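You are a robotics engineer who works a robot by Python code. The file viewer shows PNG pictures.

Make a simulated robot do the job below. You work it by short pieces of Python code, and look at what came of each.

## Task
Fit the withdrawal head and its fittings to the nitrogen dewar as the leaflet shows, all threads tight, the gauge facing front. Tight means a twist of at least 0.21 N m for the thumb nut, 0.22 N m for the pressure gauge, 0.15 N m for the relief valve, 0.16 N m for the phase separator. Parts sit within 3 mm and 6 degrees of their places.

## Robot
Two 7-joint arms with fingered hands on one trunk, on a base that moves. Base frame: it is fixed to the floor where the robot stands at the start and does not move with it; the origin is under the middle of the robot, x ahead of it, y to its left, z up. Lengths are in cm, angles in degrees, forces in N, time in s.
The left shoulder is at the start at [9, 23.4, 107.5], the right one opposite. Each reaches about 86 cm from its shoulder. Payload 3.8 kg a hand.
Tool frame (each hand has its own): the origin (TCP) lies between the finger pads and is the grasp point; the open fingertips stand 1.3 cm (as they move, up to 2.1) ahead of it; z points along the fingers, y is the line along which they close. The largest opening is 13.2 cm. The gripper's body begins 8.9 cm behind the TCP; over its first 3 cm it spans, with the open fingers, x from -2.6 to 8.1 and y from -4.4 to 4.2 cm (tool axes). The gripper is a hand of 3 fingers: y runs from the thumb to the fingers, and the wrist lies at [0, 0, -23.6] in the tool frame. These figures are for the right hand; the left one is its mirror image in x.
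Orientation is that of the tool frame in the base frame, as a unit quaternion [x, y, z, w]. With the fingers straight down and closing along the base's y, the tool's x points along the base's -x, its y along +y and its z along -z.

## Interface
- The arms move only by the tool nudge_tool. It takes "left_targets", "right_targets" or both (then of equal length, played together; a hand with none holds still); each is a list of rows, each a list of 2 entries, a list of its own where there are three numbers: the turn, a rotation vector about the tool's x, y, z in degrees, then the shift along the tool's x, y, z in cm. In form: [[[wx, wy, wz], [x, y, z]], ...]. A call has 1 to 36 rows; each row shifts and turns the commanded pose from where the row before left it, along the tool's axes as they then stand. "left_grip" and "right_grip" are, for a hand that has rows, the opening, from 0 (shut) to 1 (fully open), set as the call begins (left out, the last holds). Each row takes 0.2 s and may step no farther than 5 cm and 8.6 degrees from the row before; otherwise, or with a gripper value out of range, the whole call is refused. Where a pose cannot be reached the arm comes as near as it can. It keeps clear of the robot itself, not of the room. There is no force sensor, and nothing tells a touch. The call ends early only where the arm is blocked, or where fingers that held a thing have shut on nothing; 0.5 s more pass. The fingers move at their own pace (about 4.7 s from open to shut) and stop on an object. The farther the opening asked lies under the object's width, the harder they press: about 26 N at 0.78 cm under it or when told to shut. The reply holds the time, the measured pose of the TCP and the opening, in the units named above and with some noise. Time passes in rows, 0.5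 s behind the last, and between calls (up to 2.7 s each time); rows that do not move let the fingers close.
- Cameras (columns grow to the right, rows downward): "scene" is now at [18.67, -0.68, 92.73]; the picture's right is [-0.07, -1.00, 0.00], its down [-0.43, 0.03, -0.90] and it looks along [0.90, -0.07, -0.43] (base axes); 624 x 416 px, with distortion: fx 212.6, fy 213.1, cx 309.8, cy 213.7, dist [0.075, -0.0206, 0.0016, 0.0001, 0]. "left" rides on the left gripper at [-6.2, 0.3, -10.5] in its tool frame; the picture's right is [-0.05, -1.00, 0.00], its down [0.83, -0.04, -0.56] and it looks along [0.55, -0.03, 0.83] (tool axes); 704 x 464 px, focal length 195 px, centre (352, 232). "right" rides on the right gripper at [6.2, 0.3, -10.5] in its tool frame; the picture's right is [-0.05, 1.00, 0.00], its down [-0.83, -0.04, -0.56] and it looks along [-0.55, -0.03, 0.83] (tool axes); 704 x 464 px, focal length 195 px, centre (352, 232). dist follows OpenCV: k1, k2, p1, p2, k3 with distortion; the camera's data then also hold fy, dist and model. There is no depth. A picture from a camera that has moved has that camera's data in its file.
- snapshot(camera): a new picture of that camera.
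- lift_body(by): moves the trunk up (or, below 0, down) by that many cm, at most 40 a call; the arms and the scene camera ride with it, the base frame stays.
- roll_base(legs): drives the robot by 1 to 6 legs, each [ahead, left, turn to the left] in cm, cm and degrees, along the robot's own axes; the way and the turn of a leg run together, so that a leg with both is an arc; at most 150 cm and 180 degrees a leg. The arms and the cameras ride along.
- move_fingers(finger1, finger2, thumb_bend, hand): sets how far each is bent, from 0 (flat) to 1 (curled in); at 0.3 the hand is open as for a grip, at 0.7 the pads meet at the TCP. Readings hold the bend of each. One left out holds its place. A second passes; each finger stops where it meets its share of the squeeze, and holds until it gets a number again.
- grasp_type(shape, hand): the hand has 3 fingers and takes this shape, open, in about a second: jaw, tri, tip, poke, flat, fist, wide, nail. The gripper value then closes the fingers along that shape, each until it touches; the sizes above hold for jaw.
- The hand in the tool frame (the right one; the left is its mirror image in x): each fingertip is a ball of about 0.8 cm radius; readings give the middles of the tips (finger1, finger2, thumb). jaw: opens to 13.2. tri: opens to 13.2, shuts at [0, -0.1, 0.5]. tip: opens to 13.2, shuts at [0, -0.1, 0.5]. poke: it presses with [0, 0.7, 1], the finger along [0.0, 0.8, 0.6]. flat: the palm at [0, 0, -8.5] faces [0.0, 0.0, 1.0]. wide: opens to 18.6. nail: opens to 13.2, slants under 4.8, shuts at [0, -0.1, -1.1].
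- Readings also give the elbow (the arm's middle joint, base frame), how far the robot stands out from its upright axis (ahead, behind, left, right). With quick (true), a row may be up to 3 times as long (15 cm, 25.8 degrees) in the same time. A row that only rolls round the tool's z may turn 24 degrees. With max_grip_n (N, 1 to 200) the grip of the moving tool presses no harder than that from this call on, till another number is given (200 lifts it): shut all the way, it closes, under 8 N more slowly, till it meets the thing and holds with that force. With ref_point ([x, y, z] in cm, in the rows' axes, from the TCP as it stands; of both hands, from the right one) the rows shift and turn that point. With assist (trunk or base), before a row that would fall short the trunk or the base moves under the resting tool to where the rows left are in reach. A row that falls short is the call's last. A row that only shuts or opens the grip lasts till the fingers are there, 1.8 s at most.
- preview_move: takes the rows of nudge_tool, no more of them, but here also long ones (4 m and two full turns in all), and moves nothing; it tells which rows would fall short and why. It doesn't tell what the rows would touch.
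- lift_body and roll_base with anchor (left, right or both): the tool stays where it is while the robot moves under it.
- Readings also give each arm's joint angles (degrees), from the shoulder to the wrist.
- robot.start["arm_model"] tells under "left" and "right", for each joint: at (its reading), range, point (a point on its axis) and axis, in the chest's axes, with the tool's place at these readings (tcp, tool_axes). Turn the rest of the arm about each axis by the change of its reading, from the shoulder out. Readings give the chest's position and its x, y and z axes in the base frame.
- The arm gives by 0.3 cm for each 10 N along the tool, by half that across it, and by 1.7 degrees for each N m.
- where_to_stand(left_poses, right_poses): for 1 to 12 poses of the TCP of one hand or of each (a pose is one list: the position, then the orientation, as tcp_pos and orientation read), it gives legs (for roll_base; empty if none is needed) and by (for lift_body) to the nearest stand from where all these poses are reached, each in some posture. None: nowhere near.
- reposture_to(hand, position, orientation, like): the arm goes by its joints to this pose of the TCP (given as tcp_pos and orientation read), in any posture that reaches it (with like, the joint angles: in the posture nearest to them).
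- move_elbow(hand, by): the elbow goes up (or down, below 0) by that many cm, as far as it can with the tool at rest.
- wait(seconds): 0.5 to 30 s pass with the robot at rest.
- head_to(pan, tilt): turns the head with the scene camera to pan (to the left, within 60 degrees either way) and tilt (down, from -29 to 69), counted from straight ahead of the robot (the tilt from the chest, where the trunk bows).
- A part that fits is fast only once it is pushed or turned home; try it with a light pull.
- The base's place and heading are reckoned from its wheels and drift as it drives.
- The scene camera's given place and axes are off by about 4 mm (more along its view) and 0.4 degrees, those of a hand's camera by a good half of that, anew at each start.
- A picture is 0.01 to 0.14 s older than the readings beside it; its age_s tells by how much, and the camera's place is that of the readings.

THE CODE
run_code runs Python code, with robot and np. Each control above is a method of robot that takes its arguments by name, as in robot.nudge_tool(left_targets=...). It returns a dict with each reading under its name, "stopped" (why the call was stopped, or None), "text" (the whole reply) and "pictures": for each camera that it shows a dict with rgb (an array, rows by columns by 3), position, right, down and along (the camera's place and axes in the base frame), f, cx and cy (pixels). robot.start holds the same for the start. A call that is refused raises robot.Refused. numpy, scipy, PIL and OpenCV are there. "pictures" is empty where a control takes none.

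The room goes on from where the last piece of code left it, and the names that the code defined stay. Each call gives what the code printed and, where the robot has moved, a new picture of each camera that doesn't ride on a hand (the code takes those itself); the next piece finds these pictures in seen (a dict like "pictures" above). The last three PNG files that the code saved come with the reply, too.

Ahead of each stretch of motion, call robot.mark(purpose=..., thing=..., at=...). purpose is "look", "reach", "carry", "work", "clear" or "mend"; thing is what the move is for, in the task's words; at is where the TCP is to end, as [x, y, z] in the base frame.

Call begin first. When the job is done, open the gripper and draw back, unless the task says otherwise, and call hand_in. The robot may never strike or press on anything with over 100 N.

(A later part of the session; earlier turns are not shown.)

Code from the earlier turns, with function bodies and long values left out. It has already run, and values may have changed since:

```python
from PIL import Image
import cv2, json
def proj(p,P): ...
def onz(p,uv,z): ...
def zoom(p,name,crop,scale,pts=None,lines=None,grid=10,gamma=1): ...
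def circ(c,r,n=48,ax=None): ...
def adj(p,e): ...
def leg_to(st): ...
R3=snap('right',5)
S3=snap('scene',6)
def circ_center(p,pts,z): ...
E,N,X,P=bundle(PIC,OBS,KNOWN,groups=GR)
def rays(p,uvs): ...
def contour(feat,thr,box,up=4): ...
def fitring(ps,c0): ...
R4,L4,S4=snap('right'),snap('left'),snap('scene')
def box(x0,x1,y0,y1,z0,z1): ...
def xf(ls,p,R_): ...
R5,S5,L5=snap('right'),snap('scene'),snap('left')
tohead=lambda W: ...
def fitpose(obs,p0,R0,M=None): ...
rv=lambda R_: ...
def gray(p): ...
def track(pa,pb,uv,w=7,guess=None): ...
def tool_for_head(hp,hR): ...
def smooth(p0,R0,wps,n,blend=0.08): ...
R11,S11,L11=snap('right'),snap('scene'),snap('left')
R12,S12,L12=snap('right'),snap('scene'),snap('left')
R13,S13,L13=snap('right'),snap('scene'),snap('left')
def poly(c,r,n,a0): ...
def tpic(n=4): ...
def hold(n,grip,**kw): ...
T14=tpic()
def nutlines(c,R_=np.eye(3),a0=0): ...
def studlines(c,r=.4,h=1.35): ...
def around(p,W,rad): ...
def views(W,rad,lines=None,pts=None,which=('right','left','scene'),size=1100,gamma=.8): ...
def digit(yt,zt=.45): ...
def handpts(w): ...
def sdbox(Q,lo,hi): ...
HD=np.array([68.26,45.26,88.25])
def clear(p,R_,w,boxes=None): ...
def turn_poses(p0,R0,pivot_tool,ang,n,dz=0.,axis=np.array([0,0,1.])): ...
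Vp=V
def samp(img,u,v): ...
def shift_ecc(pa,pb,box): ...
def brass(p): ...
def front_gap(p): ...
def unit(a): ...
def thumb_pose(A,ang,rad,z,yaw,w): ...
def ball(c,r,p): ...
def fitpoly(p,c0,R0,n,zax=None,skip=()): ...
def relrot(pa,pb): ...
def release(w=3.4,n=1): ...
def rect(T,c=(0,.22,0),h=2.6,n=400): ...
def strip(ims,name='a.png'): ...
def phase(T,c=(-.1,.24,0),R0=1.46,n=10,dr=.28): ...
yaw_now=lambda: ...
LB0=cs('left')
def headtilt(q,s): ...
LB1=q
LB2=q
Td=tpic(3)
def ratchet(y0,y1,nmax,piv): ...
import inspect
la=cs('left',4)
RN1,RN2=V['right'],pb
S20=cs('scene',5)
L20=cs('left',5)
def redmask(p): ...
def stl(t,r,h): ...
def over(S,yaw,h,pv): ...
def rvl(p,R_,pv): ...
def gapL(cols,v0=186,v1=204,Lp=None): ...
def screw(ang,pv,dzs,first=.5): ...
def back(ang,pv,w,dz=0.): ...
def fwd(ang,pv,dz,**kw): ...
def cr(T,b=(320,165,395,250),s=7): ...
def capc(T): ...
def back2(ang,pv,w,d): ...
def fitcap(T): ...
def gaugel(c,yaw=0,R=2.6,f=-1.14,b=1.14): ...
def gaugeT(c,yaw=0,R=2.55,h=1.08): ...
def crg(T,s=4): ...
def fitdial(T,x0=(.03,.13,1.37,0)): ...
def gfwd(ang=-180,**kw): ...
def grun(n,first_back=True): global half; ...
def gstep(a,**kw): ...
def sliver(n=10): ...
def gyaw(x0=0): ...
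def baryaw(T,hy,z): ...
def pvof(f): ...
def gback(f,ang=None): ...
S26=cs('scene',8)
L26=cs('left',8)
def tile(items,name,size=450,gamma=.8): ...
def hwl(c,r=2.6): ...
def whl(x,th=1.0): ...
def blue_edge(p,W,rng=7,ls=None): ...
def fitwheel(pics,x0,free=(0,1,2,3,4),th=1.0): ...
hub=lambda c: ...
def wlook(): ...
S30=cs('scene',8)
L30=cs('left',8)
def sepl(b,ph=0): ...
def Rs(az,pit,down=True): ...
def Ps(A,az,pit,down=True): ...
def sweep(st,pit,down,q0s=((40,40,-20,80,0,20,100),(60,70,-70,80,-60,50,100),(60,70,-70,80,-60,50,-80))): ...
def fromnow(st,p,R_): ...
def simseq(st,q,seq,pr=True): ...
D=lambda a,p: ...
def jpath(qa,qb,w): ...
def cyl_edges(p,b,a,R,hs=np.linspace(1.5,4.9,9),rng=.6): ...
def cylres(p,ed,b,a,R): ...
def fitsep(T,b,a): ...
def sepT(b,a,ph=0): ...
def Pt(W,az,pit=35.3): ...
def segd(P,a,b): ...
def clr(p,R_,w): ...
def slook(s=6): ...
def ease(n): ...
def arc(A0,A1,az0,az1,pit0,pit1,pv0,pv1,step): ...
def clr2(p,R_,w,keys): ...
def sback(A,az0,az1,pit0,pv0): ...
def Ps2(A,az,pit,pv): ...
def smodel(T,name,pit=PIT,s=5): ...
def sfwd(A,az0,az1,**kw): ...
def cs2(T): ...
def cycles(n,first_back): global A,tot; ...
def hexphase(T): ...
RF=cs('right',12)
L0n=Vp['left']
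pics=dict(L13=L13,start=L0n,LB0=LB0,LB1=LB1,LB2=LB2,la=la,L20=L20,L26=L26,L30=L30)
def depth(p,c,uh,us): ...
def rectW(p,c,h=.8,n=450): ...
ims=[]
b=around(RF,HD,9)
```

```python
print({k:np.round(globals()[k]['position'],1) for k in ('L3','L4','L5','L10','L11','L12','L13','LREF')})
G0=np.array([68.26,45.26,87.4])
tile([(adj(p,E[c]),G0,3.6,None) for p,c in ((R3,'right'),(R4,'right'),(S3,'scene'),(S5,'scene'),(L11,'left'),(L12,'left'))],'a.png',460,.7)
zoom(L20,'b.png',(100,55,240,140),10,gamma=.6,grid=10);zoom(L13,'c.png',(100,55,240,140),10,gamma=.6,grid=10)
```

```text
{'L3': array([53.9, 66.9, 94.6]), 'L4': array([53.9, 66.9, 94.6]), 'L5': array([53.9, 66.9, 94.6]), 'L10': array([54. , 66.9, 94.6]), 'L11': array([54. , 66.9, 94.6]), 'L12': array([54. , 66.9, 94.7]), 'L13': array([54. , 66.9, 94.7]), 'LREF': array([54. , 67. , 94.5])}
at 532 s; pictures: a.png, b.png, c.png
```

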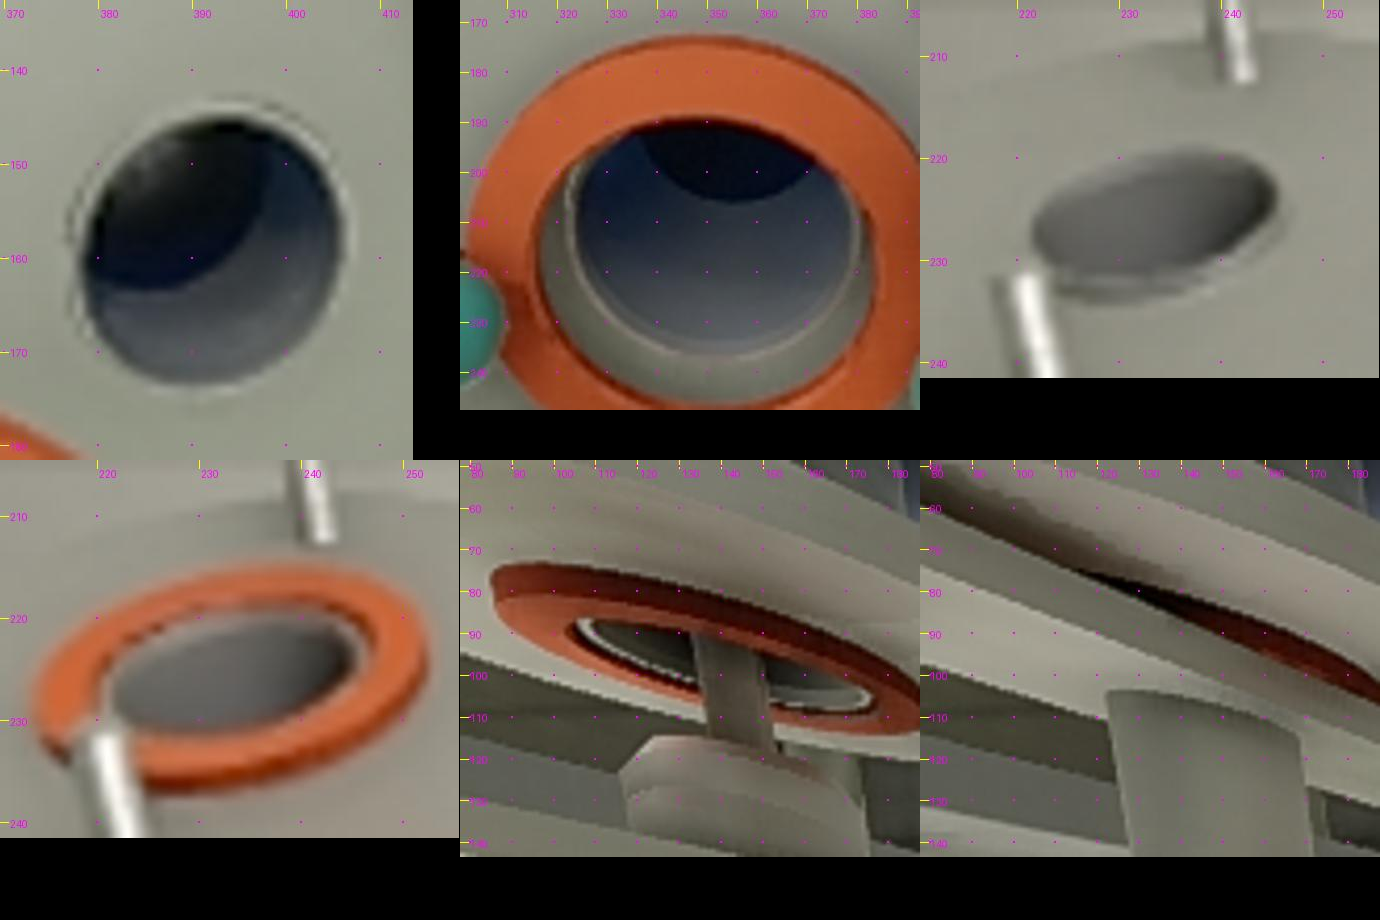

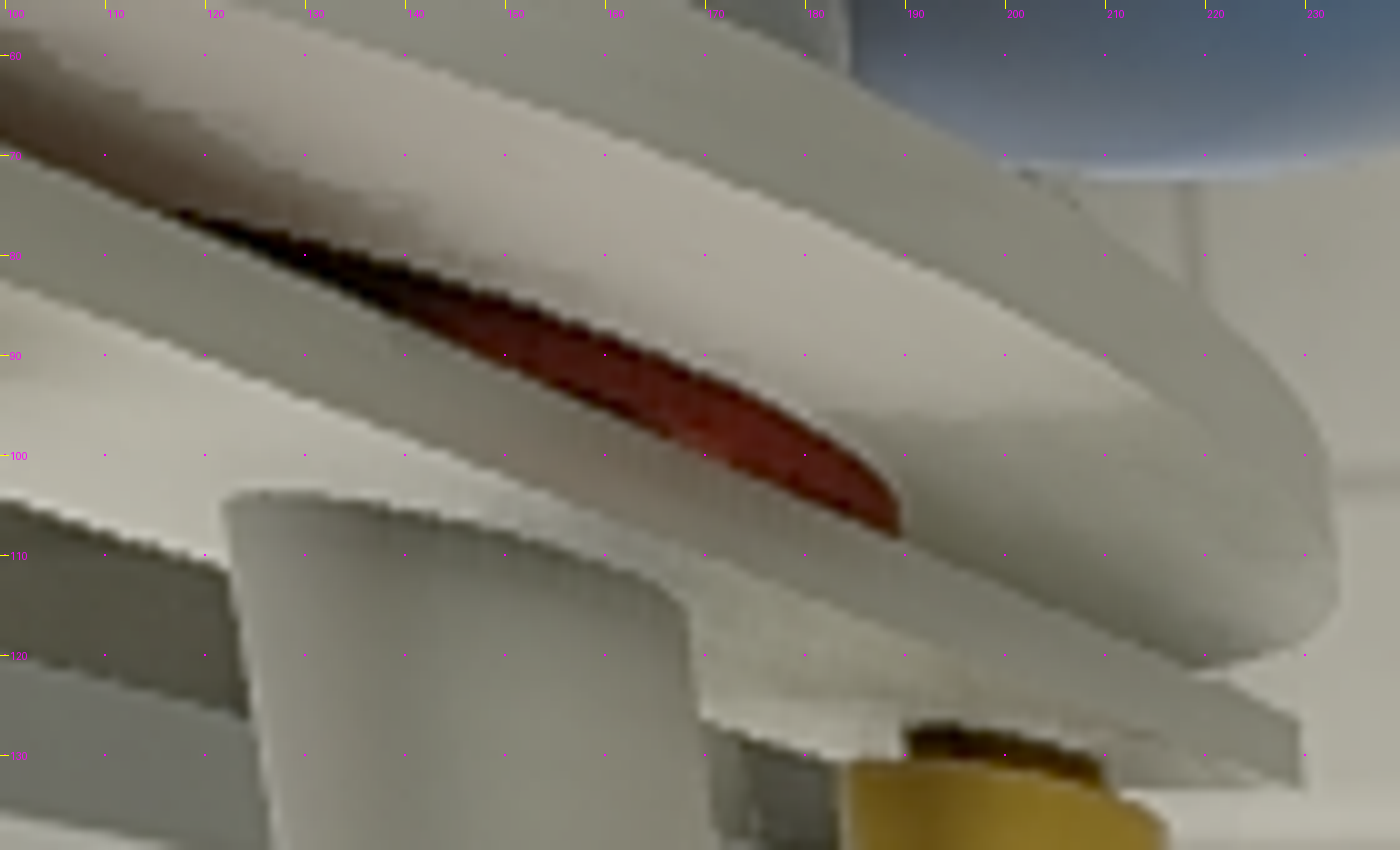

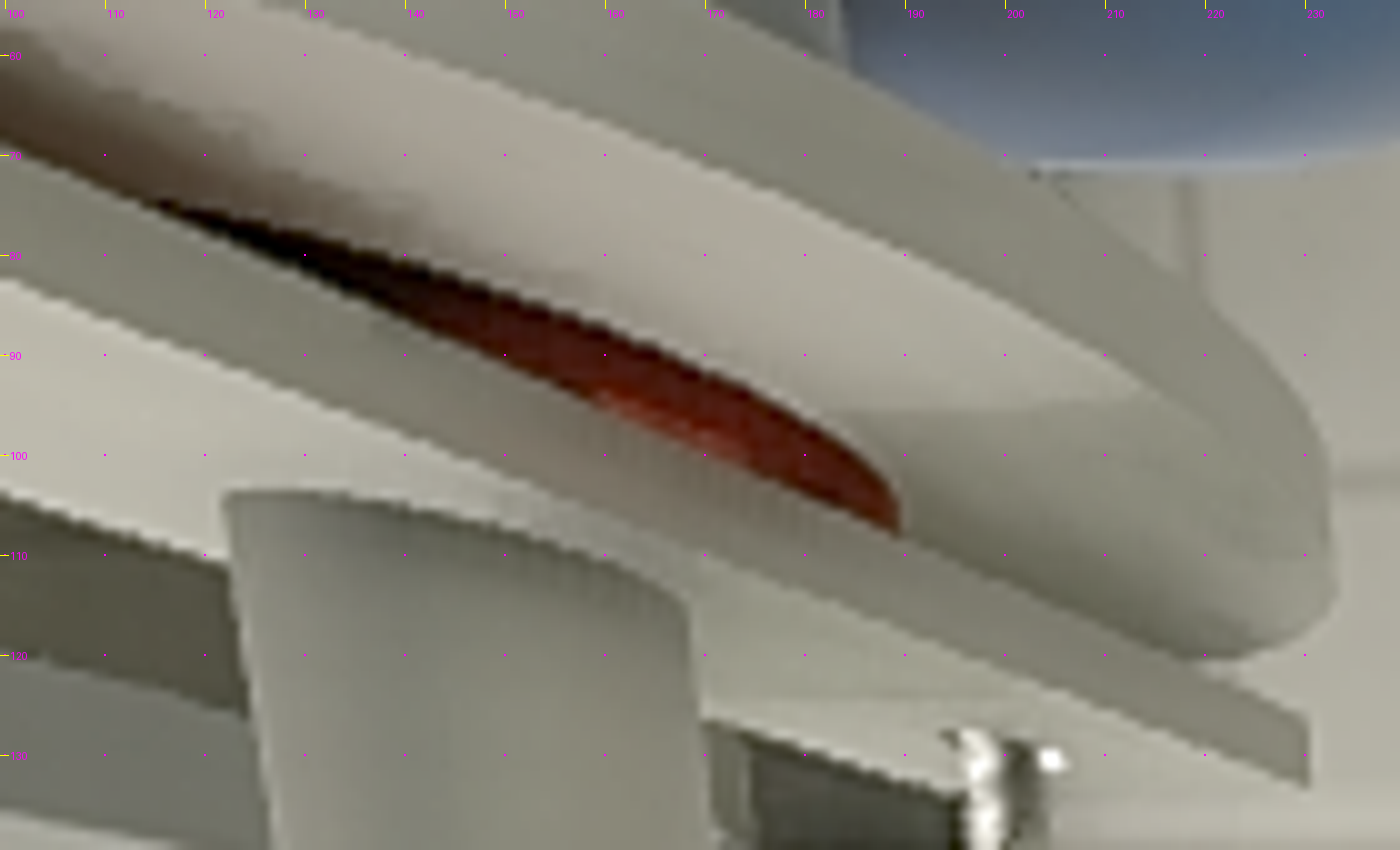

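Request:
hand_in()

```text
Handed in.
```

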